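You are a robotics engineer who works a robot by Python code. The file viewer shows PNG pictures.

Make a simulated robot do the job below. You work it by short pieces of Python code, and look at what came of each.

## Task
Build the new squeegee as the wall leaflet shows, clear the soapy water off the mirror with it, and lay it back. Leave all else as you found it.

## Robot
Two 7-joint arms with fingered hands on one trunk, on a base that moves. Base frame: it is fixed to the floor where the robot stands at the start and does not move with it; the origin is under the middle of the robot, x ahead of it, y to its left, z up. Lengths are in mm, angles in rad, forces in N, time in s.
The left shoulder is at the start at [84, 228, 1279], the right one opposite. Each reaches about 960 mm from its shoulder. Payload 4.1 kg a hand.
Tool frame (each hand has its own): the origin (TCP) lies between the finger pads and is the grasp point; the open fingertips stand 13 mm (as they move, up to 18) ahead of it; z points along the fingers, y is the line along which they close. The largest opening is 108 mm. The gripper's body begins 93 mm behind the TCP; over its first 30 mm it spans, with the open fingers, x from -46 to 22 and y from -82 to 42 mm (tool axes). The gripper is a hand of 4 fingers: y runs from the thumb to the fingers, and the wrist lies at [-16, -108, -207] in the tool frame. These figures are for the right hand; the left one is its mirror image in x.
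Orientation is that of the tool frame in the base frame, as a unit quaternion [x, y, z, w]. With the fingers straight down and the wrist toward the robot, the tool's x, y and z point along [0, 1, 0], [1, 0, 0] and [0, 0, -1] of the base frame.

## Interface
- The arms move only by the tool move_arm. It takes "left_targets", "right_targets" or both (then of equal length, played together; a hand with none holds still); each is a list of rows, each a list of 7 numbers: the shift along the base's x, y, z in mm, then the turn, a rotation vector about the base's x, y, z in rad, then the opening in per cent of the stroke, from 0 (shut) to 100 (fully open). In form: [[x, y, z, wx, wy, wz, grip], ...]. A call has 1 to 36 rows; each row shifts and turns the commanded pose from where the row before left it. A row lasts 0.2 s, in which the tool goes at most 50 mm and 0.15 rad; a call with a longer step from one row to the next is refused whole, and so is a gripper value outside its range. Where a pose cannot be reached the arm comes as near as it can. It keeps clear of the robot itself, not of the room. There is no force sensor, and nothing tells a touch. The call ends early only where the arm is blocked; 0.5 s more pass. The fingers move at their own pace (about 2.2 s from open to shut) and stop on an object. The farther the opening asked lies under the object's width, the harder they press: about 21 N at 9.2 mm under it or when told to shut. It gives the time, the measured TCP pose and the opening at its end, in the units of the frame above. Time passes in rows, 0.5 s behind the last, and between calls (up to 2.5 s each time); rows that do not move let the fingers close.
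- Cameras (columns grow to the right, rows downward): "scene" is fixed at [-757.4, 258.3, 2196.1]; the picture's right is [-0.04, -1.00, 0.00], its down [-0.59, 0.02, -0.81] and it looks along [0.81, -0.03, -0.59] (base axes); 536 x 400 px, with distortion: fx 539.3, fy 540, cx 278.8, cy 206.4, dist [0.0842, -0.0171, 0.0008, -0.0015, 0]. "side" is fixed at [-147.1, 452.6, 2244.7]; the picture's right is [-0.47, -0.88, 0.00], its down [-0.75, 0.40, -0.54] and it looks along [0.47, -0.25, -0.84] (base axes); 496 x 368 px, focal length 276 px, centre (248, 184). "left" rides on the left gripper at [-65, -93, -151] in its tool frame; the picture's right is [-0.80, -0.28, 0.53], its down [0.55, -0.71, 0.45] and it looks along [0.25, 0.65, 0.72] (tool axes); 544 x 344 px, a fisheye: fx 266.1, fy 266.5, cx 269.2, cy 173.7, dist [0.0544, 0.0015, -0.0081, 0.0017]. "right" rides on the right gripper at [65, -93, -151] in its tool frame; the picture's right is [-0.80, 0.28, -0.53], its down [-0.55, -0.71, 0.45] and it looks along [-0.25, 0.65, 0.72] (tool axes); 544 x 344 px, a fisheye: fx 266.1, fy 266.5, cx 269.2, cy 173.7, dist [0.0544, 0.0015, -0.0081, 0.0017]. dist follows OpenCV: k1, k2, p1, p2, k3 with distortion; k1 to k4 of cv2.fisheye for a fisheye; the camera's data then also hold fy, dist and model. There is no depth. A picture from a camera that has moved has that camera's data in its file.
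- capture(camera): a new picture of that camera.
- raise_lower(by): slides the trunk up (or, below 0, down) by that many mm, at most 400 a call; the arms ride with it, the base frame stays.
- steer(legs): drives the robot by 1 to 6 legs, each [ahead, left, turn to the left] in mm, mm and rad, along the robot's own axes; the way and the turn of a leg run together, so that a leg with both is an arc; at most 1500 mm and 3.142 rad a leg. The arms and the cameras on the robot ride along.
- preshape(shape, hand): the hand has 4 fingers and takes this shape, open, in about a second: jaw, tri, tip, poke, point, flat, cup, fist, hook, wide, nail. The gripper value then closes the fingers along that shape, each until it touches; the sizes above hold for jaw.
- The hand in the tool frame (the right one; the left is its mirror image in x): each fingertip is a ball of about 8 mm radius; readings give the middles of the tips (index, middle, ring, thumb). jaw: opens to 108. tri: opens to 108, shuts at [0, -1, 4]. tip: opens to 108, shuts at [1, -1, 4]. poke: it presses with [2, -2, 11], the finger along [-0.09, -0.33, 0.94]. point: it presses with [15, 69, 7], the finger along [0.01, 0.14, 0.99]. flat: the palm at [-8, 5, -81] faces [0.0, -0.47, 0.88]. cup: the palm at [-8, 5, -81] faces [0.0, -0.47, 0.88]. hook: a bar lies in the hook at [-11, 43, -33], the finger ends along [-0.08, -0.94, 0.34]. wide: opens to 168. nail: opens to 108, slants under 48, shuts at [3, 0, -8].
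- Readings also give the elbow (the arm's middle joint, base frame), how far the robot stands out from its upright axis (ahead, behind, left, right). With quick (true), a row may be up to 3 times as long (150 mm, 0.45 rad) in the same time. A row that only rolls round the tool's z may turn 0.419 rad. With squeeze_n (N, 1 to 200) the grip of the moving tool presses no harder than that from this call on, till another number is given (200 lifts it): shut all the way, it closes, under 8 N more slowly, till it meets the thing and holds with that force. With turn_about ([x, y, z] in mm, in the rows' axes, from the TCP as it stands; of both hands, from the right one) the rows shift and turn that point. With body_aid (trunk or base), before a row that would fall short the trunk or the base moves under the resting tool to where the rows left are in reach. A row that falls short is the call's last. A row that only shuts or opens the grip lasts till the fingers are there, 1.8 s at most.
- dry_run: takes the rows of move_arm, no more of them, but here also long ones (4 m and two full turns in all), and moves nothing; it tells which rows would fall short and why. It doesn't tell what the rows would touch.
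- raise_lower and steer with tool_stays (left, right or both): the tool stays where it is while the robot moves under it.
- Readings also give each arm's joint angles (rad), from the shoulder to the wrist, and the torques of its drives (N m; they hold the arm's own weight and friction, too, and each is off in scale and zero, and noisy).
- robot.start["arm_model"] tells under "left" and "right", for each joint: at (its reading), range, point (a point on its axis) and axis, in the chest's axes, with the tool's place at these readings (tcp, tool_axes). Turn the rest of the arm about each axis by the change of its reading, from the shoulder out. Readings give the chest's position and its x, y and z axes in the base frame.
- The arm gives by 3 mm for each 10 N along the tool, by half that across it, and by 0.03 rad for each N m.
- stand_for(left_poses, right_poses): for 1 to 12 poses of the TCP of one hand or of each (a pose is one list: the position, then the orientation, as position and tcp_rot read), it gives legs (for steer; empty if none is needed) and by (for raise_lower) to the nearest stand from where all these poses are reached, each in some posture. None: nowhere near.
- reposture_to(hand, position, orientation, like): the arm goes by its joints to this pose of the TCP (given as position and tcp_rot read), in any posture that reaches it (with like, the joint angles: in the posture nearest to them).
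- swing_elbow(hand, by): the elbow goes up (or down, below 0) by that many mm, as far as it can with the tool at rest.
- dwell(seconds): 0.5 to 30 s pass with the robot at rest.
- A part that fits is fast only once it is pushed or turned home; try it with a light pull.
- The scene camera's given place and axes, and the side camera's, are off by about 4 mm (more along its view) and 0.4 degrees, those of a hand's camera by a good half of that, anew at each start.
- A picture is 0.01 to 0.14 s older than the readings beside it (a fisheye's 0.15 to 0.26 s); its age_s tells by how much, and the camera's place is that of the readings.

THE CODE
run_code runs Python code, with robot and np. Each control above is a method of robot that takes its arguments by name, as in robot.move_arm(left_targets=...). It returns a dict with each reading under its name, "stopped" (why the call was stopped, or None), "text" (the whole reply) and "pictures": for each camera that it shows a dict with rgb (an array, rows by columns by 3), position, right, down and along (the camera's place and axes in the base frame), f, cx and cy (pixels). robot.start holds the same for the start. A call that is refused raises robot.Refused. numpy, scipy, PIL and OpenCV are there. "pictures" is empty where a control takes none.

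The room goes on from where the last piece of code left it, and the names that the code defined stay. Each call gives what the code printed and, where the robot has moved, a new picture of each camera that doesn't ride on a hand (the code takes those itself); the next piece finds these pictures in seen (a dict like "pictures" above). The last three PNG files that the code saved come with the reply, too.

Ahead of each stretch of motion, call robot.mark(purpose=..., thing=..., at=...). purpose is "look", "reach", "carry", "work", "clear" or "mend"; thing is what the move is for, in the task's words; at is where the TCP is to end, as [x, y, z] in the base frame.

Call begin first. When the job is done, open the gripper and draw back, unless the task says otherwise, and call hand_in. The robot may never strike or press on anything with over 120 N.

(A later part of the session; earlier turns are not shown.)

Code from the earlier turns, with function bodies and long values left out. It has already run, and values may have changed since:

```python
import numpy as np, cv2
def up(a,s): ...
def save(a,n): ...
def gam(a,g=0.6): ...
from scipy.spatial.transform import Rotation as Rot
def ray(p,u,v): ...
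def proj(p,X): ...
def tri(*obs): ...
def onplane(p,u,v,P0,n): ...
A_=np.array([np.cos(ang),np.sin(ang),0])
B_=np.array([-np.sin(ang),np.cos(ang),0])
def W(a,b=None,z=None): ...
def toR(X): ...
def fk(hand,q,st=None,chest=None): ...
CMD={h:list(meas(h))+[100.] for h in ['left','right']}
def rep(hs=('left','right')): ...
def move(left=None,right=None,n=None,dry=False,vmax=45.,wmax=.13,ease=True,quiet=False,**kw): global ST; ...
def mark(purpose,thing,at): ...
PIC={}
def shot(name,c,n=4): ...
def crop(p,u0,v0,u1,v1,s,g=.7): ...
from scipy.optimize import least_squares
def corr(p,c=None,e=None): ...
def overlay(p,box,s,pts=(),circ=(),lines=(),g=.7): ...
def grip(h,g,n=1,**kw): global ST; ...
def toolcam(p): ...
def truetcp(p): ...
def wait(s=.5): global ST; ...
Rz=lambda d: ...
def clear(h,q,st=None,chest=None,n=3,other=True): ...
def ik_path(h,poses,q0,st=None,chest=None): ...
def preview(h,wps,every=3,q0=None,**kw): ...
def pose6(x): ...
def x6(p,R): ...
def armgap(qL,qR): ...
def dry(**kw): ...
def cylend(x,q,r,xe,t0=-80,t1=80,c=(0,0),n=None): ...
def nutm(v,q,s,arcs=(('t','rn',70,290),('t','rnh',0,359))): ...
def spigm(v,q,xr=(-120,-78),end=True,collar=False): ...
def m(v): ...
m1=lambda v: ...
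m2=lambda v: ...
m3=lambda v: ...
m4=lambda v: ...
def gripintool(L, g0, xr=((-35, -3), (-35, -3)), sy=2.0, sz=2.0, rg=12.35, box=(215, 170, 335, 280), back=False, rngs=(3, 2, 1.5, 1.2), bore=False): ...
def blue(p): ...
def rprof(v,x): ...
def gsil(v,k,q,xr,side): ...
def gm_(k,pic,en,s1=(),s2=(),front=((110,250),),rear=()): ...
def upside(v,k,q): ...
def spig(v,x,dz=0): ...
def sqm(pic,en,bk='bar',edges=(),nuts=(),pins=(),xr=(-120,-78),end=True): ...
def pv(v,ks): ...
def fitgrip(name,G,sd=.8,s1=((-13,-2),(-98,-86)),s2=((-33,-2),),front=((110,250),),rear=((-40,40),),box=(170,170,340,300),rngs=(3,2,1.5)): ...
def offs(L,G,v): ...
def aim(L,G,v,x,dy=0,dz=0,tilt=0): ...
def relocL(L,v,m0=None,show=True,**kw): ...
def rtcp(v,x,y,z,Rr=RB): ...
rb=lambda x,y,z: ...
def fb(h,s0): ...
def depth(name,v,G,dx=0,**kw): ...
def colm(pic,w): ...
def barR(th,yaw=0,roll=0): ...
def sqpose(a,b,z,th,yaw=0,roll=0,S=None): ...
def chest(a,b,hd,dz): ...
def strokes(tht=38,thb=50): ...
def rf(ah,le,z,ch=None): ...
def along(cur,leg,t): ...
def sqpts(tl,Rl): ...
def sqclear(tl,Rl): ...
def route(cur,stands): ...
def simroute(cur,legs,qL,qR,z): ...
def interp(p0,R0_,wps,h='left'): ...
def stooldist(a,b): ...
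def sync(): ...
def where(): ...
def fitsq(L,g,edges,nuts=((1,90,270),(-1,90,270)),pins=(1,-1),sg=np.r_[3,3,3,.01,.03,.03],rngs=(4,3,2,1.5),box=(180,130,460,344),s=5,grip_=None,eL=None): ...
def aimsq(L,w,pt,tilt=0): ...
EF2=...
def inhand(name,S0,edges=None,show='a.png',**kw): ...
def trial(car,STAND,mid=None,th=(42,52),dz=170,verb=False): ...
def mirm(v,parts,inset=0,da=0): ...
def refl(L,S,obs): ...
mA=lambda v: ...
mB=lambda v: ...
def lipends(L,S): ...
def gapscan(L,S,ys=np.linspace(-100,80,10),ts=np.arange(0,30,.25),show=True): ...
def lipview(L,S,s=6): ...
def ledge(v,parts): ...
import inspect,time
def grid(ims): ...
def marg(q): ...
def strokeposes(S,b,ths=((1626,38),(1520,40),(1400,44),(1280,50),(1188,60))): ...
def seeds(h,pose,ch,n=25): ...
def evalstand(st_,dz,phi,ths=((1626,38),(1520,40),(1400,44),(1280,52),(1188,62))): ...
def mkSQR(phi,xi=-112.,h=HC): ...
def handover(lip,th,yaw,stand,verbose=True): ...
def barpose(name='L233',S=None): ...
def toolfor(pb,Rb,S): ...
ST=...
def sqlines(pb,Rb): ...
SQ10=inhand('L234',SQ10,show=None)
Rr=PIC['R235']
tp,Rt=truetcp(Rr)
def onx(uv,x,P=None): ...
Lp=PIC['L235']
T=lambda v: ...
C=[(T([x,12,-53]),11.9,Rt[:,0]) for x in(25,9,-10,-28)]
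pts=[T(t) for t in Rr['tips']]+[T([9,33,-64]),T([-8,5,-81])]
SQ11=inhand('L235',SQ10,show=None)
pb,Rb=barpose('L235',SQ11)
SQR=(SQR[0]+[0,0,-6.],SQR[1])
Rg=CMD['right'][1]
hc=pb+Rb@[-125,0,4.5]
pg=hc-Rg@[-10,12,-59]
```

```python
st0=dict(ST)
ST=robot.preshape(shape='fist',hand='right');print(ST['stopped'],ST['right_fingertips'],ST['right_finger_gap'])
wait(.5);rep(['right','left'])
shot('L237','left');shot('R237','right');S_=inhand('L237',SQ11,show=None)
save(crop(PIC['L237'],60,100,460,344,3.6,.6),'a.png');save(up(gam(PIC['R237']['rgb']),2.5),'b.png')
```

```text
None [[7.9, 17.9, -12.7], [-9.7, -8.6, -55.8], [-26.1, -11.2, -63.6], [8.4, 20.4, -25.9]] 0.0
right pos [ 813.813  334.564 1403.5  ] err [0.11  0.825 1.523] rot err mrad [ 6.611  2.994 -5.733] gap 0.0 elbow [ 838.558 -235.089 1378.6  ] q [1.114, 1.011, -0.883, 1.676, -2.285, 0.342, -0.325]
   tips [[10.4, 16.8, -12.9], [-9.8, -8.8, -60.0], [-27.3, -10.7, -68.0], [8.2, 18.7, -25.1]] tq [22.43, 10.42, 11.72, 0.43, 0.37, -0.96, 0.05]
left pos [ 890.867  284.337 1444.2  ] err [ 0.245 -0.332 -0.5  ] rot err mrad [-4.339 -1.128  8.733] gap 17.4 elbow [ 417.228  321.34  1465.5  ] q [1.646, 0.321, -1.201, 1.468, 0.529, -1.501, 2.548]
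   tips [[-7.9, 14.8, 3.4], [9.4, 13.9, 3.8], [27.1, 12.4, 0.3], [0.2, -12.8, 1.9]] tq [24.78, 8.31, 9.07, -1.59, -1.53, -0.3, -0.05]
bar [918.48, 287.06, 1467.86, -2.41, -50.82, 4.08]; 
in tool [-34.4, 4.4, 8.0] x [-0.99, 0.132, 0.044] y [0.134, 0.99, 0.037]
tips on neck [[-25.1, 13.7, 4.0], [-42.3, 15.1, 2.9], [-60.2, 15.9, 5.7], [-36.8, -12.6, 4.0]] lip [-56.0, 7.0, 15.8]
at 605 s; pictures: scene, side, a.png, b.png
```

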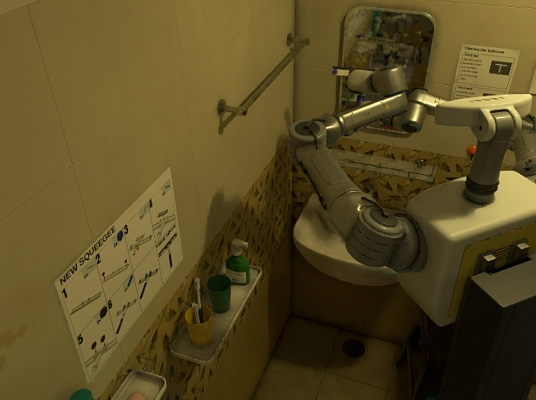

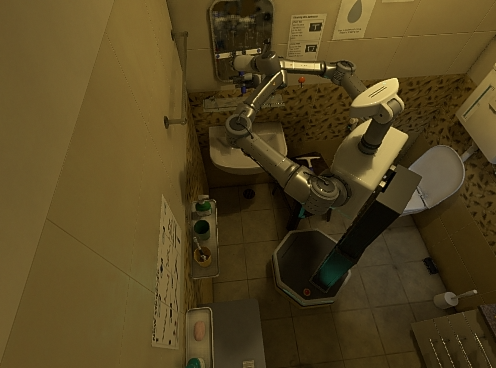

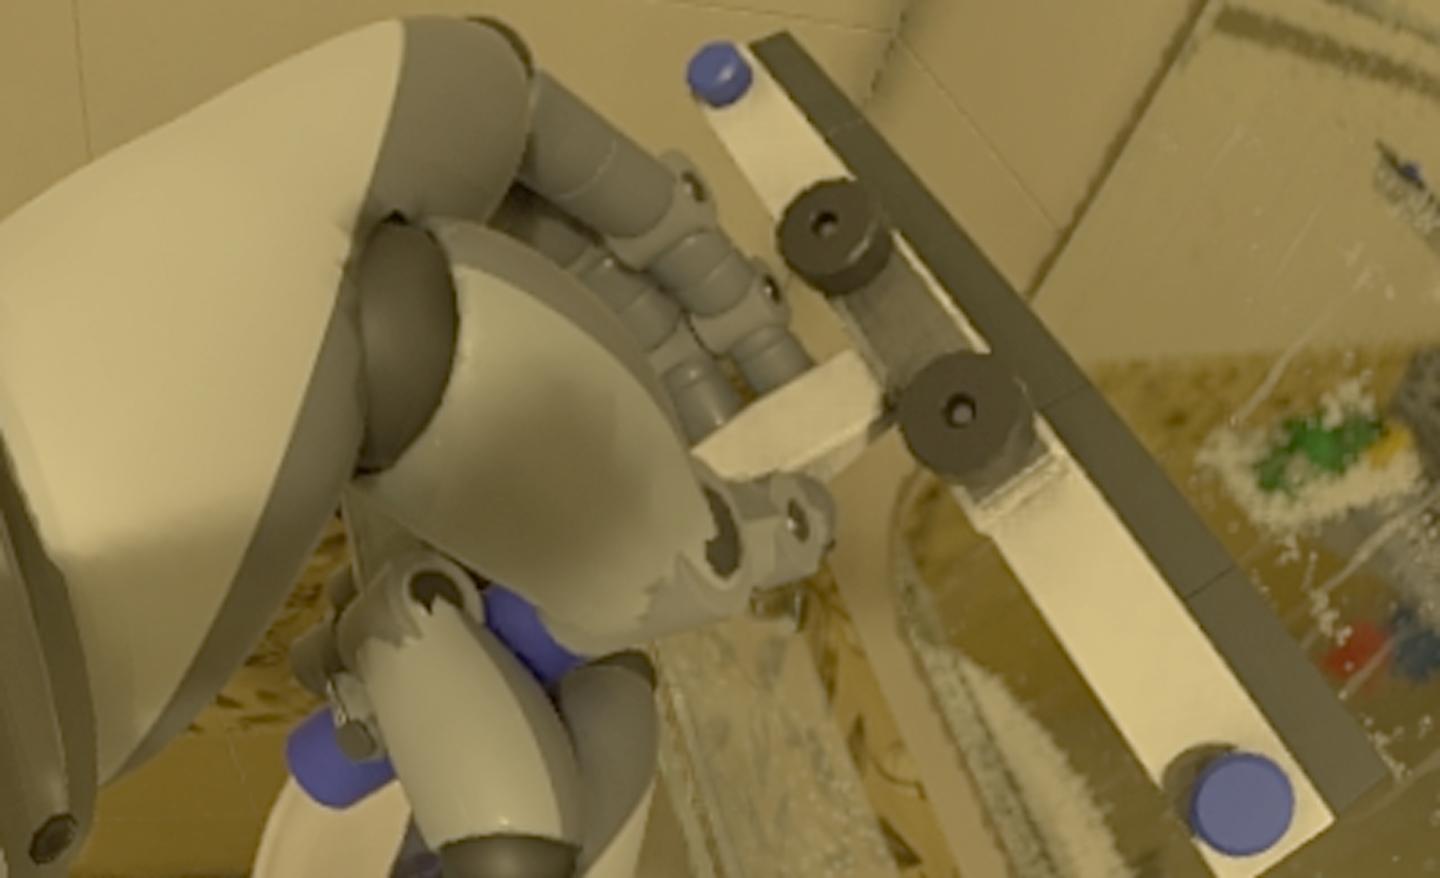

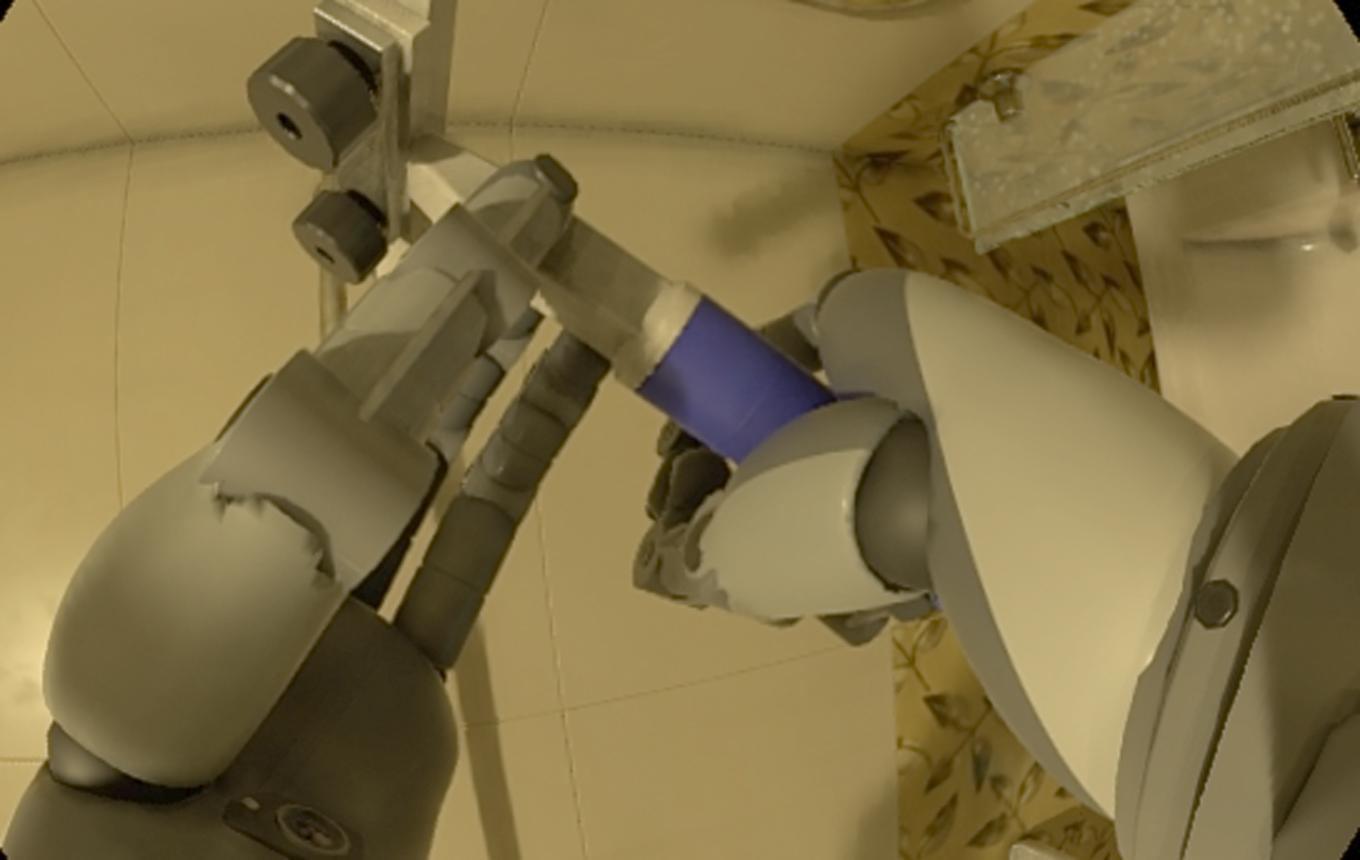

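```python
def handle_in_right(Ln,Rn,S):
    pb,Rb=barpose(Ln,S);tp,Rt=truetcp(PIC[Rn]);o=Rt.T@(pb+Rb@[0,0,4.5]-tp);d=Rt.T@Rb[:,0]
    at=lambda x:o+d*(x-o[0])/d[0]
    print('axis at x=9,-10,-28',[at(x).round(1).tolist() for x in(9,-10,-28)],'dir',d.round(3))
    print('tip distances',[round(float(np.linalg.norm(np.cross(np.array(t)-o,d))),1) for t in PIC[Rn]['tips']])
    return Rt.T@(pb-tp),Rt.T@Rb
handle_in_right('L236','R236',SQ11);handle_in_right('L237','R237',S_)
mark('mend','blue grip of the squeegee: shut the fist on it',CMD['right'][0])
grip('right',0,1,squeeze_n=200);wait(.5);rep(['right','left'])
shot('L238','left');shot('R238','right');S_=inhand('L238',S_,show=None);SQR1=handle_in_right('L238','R238',S_)
save(crop(PIC['L238'],60,100,460,344,3.6,.6),'a.png');save(up(gam(PIC['R238']['rgb']),2.5),'b.png')
```

```text
axis at x=9,-10,-28 [[9.0, 11.6, -61.1], [-10.0, 11.6, -61.0], [-28.0, 11.5, -61.0]] dir [ 1.     0.004 -0.004]
tip distances [81.9, 81.9, 79.4, 95.5]
axis at x=9,-10,-28 [[9.0, 6.7, -67.2], [-10.0, 5.7, -68.2], [-28.0, 4.8, -69.1]] dir [0.997 0.049 0.052]
tip distances [55.1, 16.7, 15.6, 43.8]
right pos [ 814.645  334.907 1403.5  ] err [0.942 1.168 1.523] rot err mrad [ 5.808  0.768 -6.629] gap 0.0 elbow [ 840.346 -232.08  1379.7  ] q [1.115, 1.011, -0.881, 1.677, -2.286, 0.346, -0.325]
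   tips [[10.4, 16.8, -12.9], [-9.6, -8.7, -61.9], [-27.8, -10.5, -68.5], [8.2, 18.7, -25.1]] tq [22.62, 11.25, 11.21, 0.28, 0.37, -0.78, 0.1]
right pos [ 814.645  334.907 1403.6  ] err [0.942 1.168 1.623] rot err mrad [  3.599  -1.727 -10.073] gap 0.0 elbow [ 838.742 -233.174 1381.4  ] q [1.112, 1.009, -0.878, 1.679, -2.292, 0.349, -0.323]
   tips [[10.4, 16.8, -12.9], [-10.2, -7.5, -62.8], [-27.8, -10.5, -68.5], [8.2, 18.7, -25.1]] tq [21.91, 10.77, 11.67, -0.18, 0.34, -0.67, 0.19]
left pos [ 891.313  284.305 1443.9  ] err [ 0.691 -0.364 -0.8  ] rot err mrad [-4.339 -1.128  8.733] gap 16.8 elbow [ 417.228  321.34  1465.5  ] q [1.646, 0.319, -1.203, 1.466, 0.527, -1.501, 2.548]
   tips [[-7.9, 14.8, 3.4], [9.4, 13.9, 3.8], [27.1, 12.4, 0.3], [0.2, -12.8, 1.9]] tq [24.68, 8.48, 9.2, -1.43, -1.56, -0.33, -0.12]
bar [923.0, 292.25, 1464.09, -0.57, -51.66, 4.92]; 
in tool [-33.8, 9.3, 13.6] x [-0.991, 0.132, 0.029] y [0.132, 0.991, 0.004]
tips on neck [[-25.2, 8.8, 9.5], [-42.4, 10.2, 8.6], [-60.3, 11.0, 11.6], [-36.9, -17.5, 10.6]] lip [-55.4, 12.2, 21.0]
axis at x=9,-10,-28 [[9.0, 14.9, -66.3], [-10.0, 14.1, -67.4], [-28.0, 13.4, -68.4]] dir [0.998 0.039 0.058]
tip distances [53.2, 22.1, 23.9, 41.3]
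at 607 s; pictures: scene, side, a.png, b.png
```

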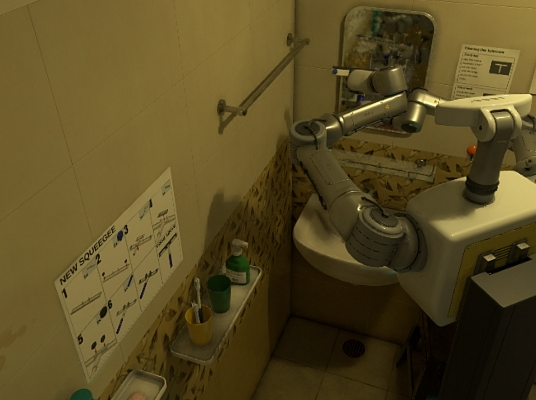

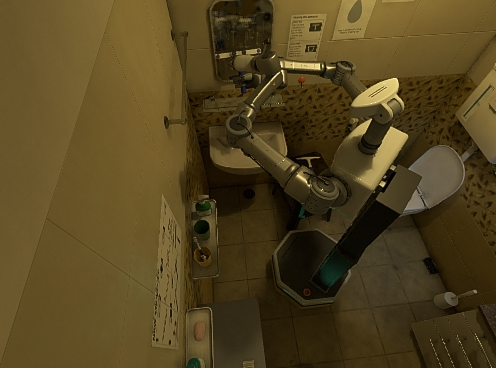

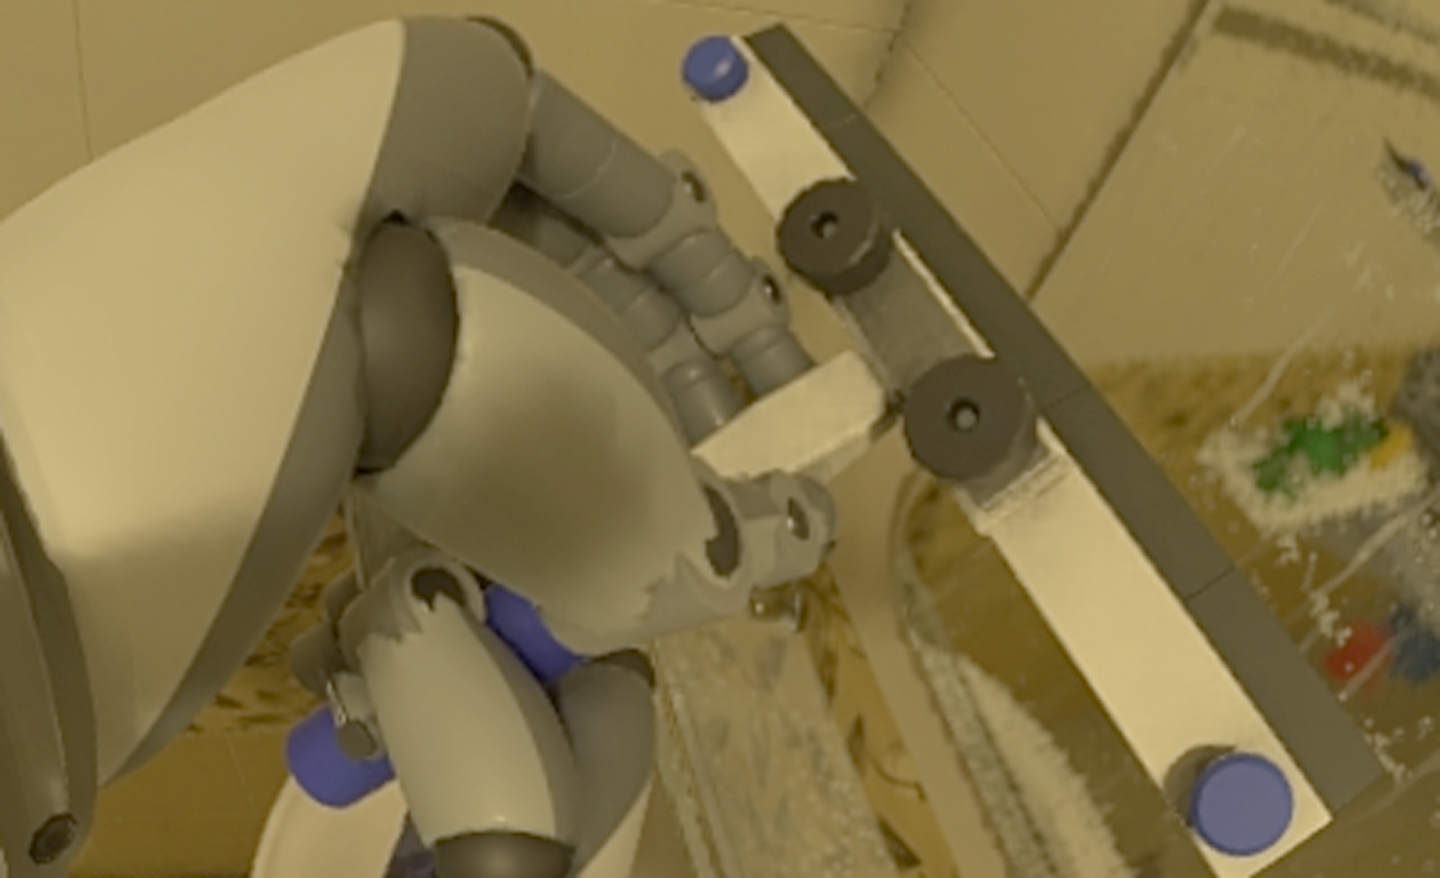

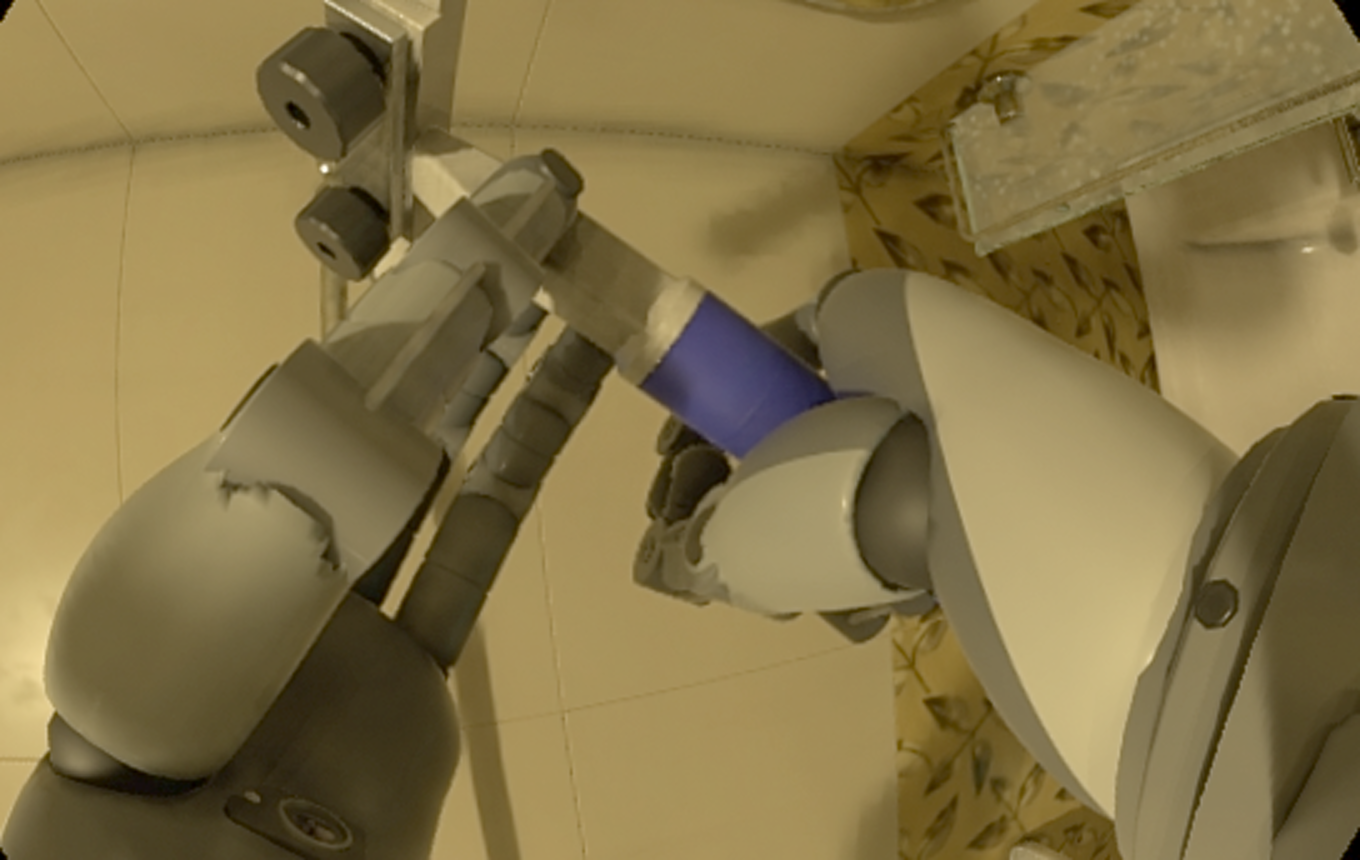

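```python
mark('clear','squeegee: left hand lets go of the neck',CMD['left'][0])
grip('left',32,1);wait(1.);rep(['right'])
shot('L239','left');shot('R239','right')
save(crop(PIC['L239'],60,100,460,344,3.6,.6),'a.png');save(up(gam(PIC['R239']['rgb']),2.5),'b.png')
```

```text
left pos [ 890.252  284.517 1444.4  ] err [-0.37  -0.152 -0.3  ] rot err mrad [-1.735 -0.451  3.491] gap 32.7 elbow [ 417.07   324.087 1465.3  ] q [1.642, 0.325, -1.201, 1.473, 0.527, -1.497, 2.545]
   tips [[-7.6, 25.0, 5.5], [9.8, 23.6, 3.9], [27.7, 25.2, -0.1], [2.2, -26.4, 2.8]] tq [24.53, 7.27, 9.21, -0.99, -1.32, 0.21, 0.03]
right pos [ 814.787  333.776 1402.6  ] err [1.084 0.037 0.623] rot err mrad [ 4.855  8.127 -3.071] gap 0.0 elbow [ 839.514 -232.423 1382.   ] q [1.121, 1.018, -0.897, 1.672, -2.267, 0.328, -0.328]
   tips [[9.9, 16.3, -13.1], [-10.3, -7.4, -63.5], [-27.8, -10.5, -68.5], [8.2, 18.7, -25.1]] tq [23.89, 9.22, 11.47, 1.32, 0.43, -1.34, -0.21]
at 609 s; pictures: scene, side, a.png, b.png
```

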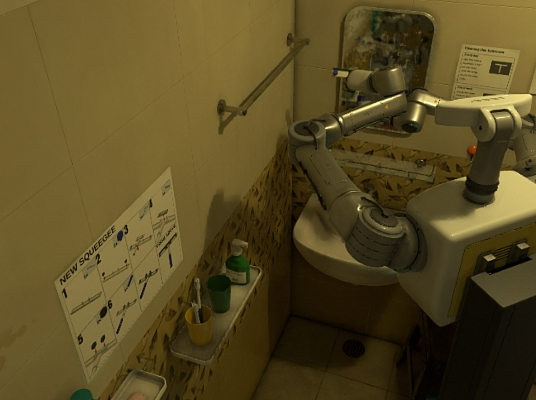

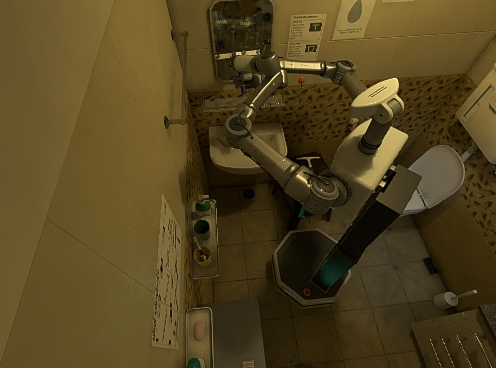

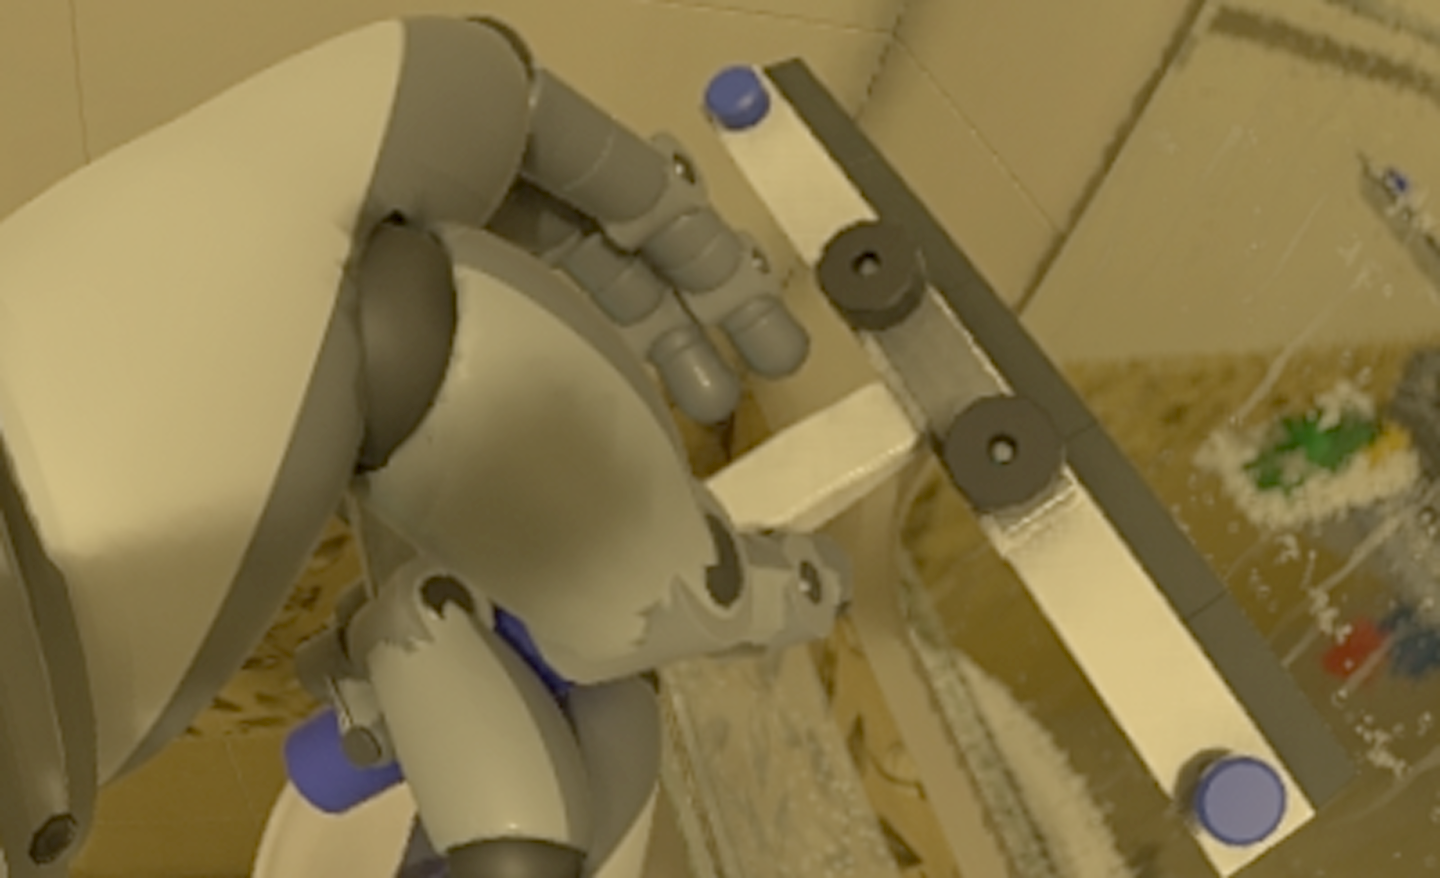

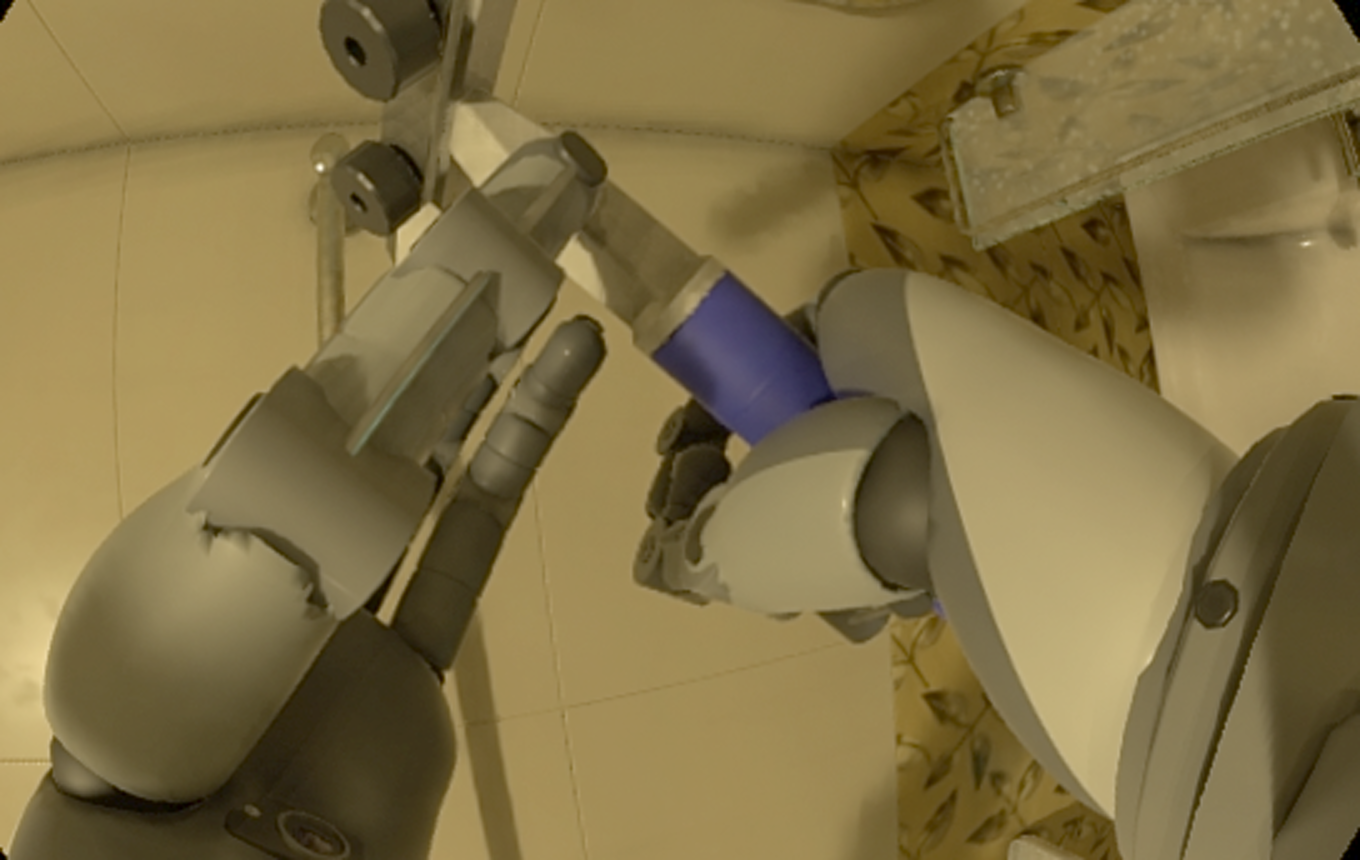

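```python
PT=dict(pf=(0,99.43,9.55),pn=(0,-99.43,9.55),nf=(0,24.12,23.5),nn=(0,-24.12,23.5),cn=(10,-110.4,0),cn2=(-10,-110.4,0),lf=(22.06,110.4,-6.8),ln=(22.06,-110.4,-6.8),cf=(10,110.4,0),cf2=(-10,110.4,0))
def pnp(name,obs,g,box,s):
    q=corr(PIC[name]) if 'hand' in PIC[name] else PIC[name]
    X=np.array([PT[k] for k in obs]);uv=(np.array(list(obs.values()),float)+.5)/s-.5+box[:2]
    def f(x):
        p,R=pose6(x);return np.r_[(proj(q,p+X@R.T)-uv).ravel(),(x-g)/np.r_[30,30,30,.3,.3,.3]]
    r=least_squares(f,g,x_scale=[1,1,1,.01,.01,.01]);print('pnp res',r.fun[:-6].round(1));return r.x
g=x6(*barpose('L239',SQ11))
g=pnp('L239',dict(pf=(737,93),pn=(1241,801),nf=(868,264),nn=(1003,450),cn=(1312,815),lf=(800,58),ln=(1355,775)),g,np.array([60,100]),3.6)
w,S12,im=fitsq(PIC['L239'],g,EF2,pins=(1,-1),box=(130,100,460,344),s=4,rngs=(2,1.5,1.2));save(im,'a.png')
SQR1=handle_in_right('L239','R239',S12);print(SQR1)
Ls,C=sqlines(*barpose('L239',S12));save(overlay(PIC['R239'],(100,0,400,260),4,lines=Ls,circ=C),'b.png')
print('tips on neck',[(S12[1].T@(np.array(t)-S12[0])).round(1).tolist() for t in PIC['L239']['tips']])
```

```text
pnp res [-0.8 -0.6 -0.1  0.4  0.2  0.3 -0.1 -0.1 -0.1 -0.1  0.7  0.5  0.2 -0.4]
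bar [930.7, 289.01, 1455.09, 6.5, -43.41, 8.47]; 
in tool [-32.1, 5.7, 26.5] x [-0.976, 0.145, 0.163] y [0.123, 0.983, -0.139]
axis at x=9,-10,-28 [[9.0, 10.2, -68.8], [-10.0, 7.2, -68.9], [-28.0, 4.4, -69.0]] dir [0.988 0.154 0.004]
tip distances [56.0, 15.4, 14.8, 44.5]
(array([112.643,  30.737, -69.76 ]), array([[ 0.988, -0.052,  0.146],
       [ 0.154,  0.305, -0.94 ],
       [ 0.004,  0.951,  0.31 ]]))
tips on neck [[-24.5, 24.9, 13.9], [-41.9, 25.9, 12.5], [-59.8, 30.2, 13.0], [-41.9, -24.0, 20.7]]
at 609 s; pictures: a.png, b.png
```

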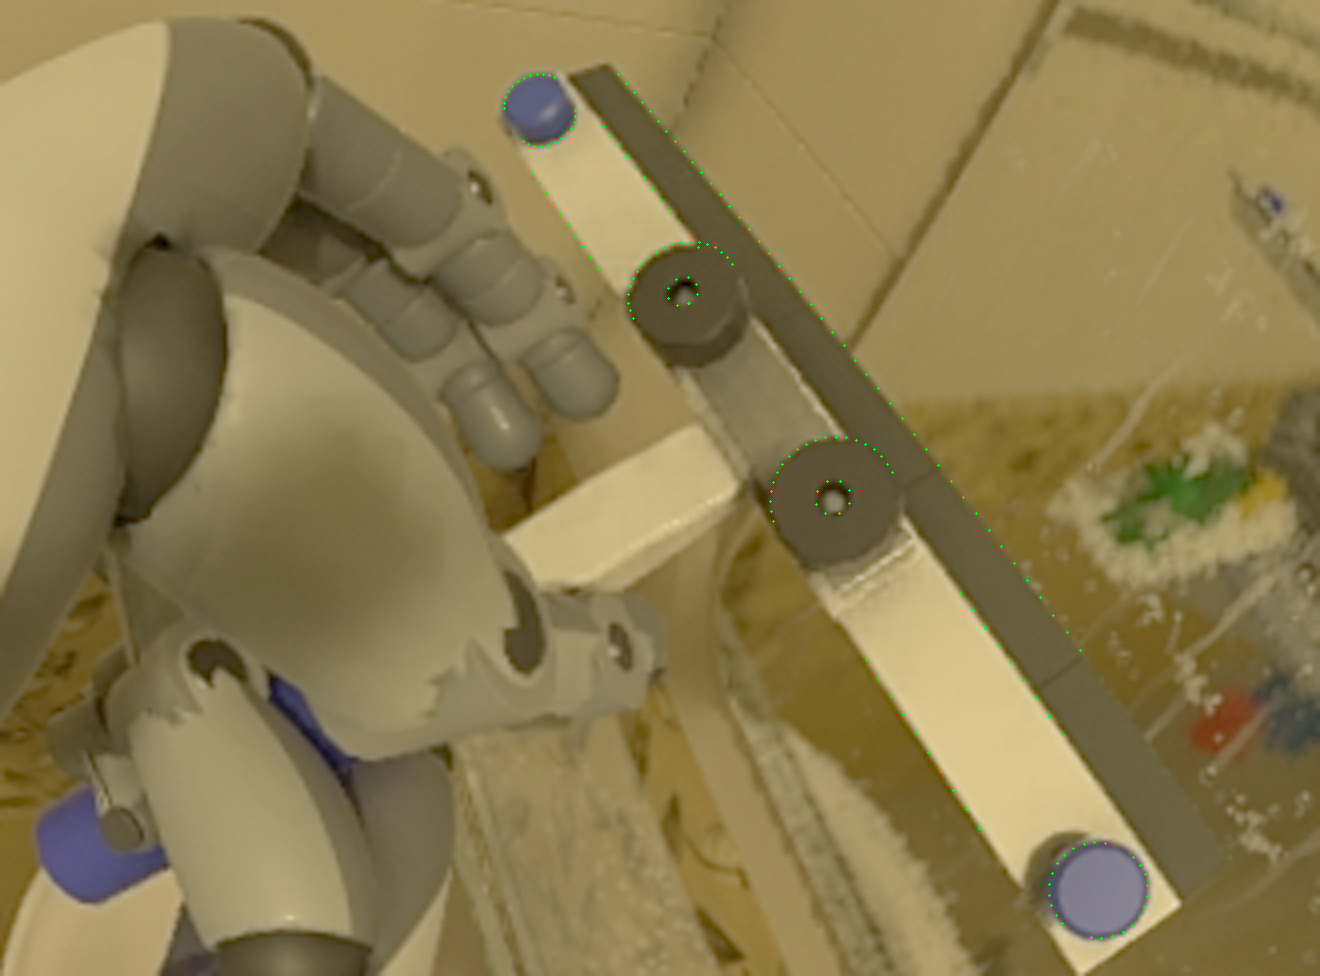

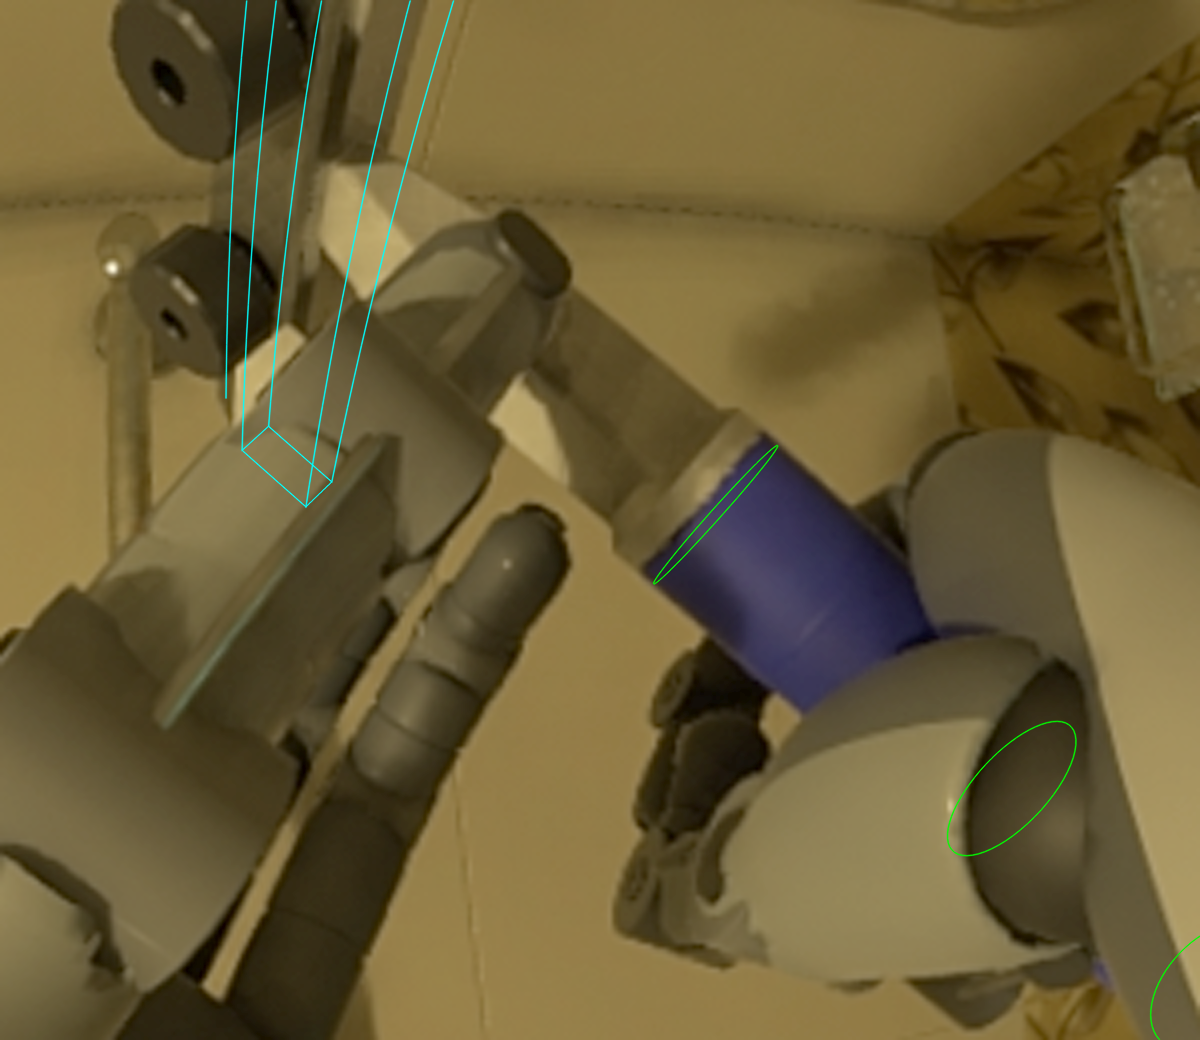

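```python
TC=toolcam(PIC['L239']);TCR=toolcam(PIC['R239'])
def camat(p,R,tc=TC):
    q=dict(tc);q.update(position=p+R@tc['position'],right=R@tc['right'],down=R@tc['down'],along=R@tc['along']);return q
MC=np.array([W(1084,b,z) for b,z in((399,1626),(103,1626),(103,1196),(399,1196))])
RL0=CMD['left'][1];pL0=CMD['left'][0]
for pos,yaw,pit,rol in[((720,300,1400),0,0,0),((720,300,1400),-10,10,0),((700,330,1380),-15,10,0),((700,330,1380),-15,10,20),((700,330,1380),-15,10,-20),((680,330,1330),-15,20,0)]:
    R=Rz(yaw)@Rot.from_rotvec(-B_*np.radians(pit)).as_matrix()@Rot.from_rotvec(A_*np.radians(rol)).as_matrix()@RL0;p=W(*pos)
    ps=interp(pL0,RL0,[(pL0-RL0[:,2]*50,None,50),(p,R,50)]);o=ik_path('left',ps,ST['left_joint angles']);q=o[-1][0]
    print(pos,yaw,pit,rol,proj(camat(p,R),MC).round().astype(int).tolist(),q.round(2),'%.3f'%o[-1][1],min(clear('left',x,n=1)[0] for x,_ in o),toR(fk('left',q)[2][3]).round())
```

```text
(720, 300, 1400) 0 0 0 [[512, 47], [673, 177], [459, 360], [381, 235]] [ 1.42  0.65 -1.17  2.13  0.46 -1.74  2.67] 0.001 (73, 'elbow', 'rail') [ 307.  419. 1421.]
(720, 300, 1400) -10 10 0 [[468, 65], [606, 184], [415, 345], [334, 232]] [ 1.3   0.74 -1.16  2.17  0.26 -1.45  2.67] 0.000 (72, 'elbow', 'rail') [ 261.  437. 1388.]
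(700, 330, 1380) -15 10 0 [[473, 58], [605, 173], [428, 331], [342, 225]] [ 1.2   0.86 -1.13  2.18  0.24 -1.24  2.6 ] 0.000 (69, 'elbow', 'lwall') [ 208.  450. 1372.]
(700, 330, 1380) -15 10 20 [[436, 77], [588, 131], [468, 354], [352, 269]] [ 1.26  0.85 -1.35  2.15 -0.13 -1.33  2.64] 0.000 (73, 'elbow', 'rail') [ 221.  449. 1385.]
(700, 330, 1380) -15 10 -20 [[519, 54], [605, 220], [398, 299], [341, 179]] [ 1.14  0.85 -0.92  2.15  0.65 -1.19  2.54] 0.000 (67, 'elbow', 'lwall') [ 203.  449. 1361.]
(680, 330, 1330) -15 20 0 [[476, 80], [587, 190], [415, 336], [335, 226]] [ 1.    0.87 -1.18  2.17 -0.12 -1.1   2.81] 0.000 (47, 'elbow', 'cups') [ 170.  443. 1313.]
at 609 s; pictures: none, as the robot has not moved
```

```python
RLp=Rz(-24)@Rot.from_rotvec(-B_*np.radians(8)).as_matrix()@Rot.from_rotvec(A_*np.radians(8)).as_matrix()@RL0;pLp=W(735,285,1450)
wps=[(pL0-RL0[:,2]*55,None,32),(pLp,RLp,32)]
o=preview('left',wps,every=1);qR=np.array(ST['right_joint angles']);print([armgap(x,qR)[0] for x,_ in o])
print(proj(camat(pLp,RLp),MC).round().astype(int).tolist());print(dry(left=wps))
mark('clear','squeegee: left hand draws back',pLp)
r=move(left=wps,vmax=35);print(clear('left',ST['left_joint angles']))
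wait(.5);rep(['right']);shot('L240','left');shot('R240','right')
save(up(gam(PIC['L240']['rgb']),2.5),'a.png');save(up(gam(PIC['R240']['rgb']),2.5),'b.png')
```

```text
0 [1.64, 0.35, -1.19, 1.51, 0.54, -1.52, 2.54] err 0.000 [ 414.  335. 1470.] [(102, 'elbow', 'rail'), (103, 'upper', 'rail'), (115, 'fore1', 'rail')]
1 [1.64, 0.43, -1.15, 1.66, 0.56, -1.58, 2.54] err 0.000 [ 392.  355. 1477.] [(85, 'upper', 'rail'), (86, 'elbow', 'rail'), (97, 'fore1', 'rail')]
2 [1.56, 0.54, -1.14, 1.84, 0.49, -1.5, 2.52] err 0.000 [ 354.  389. 1460.] [(73, 'elbow', 'rail'), (76, 'upper', 'rail'), (87, 'fore1', 'rail')]
3 [1.48, 0.65, -1.14, 1.98, 0.42, -1.4, 2.5] err 0.000 [ 314.  415. 1442.] [(86, 'elbow', 'rail'), (90, 'fore1', 'rail'), (93, 'upper', 'rail')]
4 [1.39, 0.75, -1.12, 2.09, 0.36, -1.27, 2.47] err 0.000 [ 270.  436. 1424.] [(88, 'elbow', 'lwall'), (89, 'upper', 'lwall'), (99, 'fore1', 'rail')]
5 [1.36, 0.79, -1.11, 2.13, 0.33, -1.21, 2.45] err 0.000 [ 252.  442. 1417.] [(81, 'elbow', 'lwall'), (83, 'upper', 'lwall'), (95, 'fore1', 'lwall')]
[(65, 'flange', 'cam'), (99, 'flange', 'cam'), (109, 'palm', 'flange'), (123, 'palm', 'flange'), (141, 'palm', 'flange'), (149, 'palm', 'flange')]
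[[388, 59], [537, 146], [391, 324], [292, 236]]
every row is in reach
rows 7 clock 612.1
left pos [ 734.047  283.516 1451.2  ] err [-0.953 -1.484  1.2  ] rot err mrad [-0.383  4.943  3.394] gap 32.6 elbow [ 248.705  441.81  1421.   ] q [1.367, 0.799, -1.11, 2.147, 0.342, -1.225, 2.454]
   tips [[-7.6, 25.0, 5.5], [9.8, 23.6, 3.9], [27.7, 25.2, -0.1], [2.2, -26.4, 2.8]] tq [21.15, 5.35, 9.54, -0.9, -1.21, 0.4, 0.0]
[(81, 'elbow', 'lwall'), (82, 'upper', 'lwall'), (94, 'fore1', 'lwall')]
right pos [ 813.65   334.173 1401.   ] err [-0.053  0.433 -0.977] rot err mrad [ 3.789  7.319 -0.586] gap 0.0 elbow [ 841.701 -233.793 1384.9  ] q [1.124, 1.019, -0.901, 1.67, -2.264, 0.325, -0.33]
   tips [[9.9, 16.3, -13.1], [-9.3, -7.6, -62.2], [-27.7, -10.5, -67.4], [8.2, 18.7, -25.1]] tq [23.79, 9.23, 11.48, 1.38, 0.43, -1.29, -0.24]
at 613 s; pictures: scene, side, a.png, b.png
```

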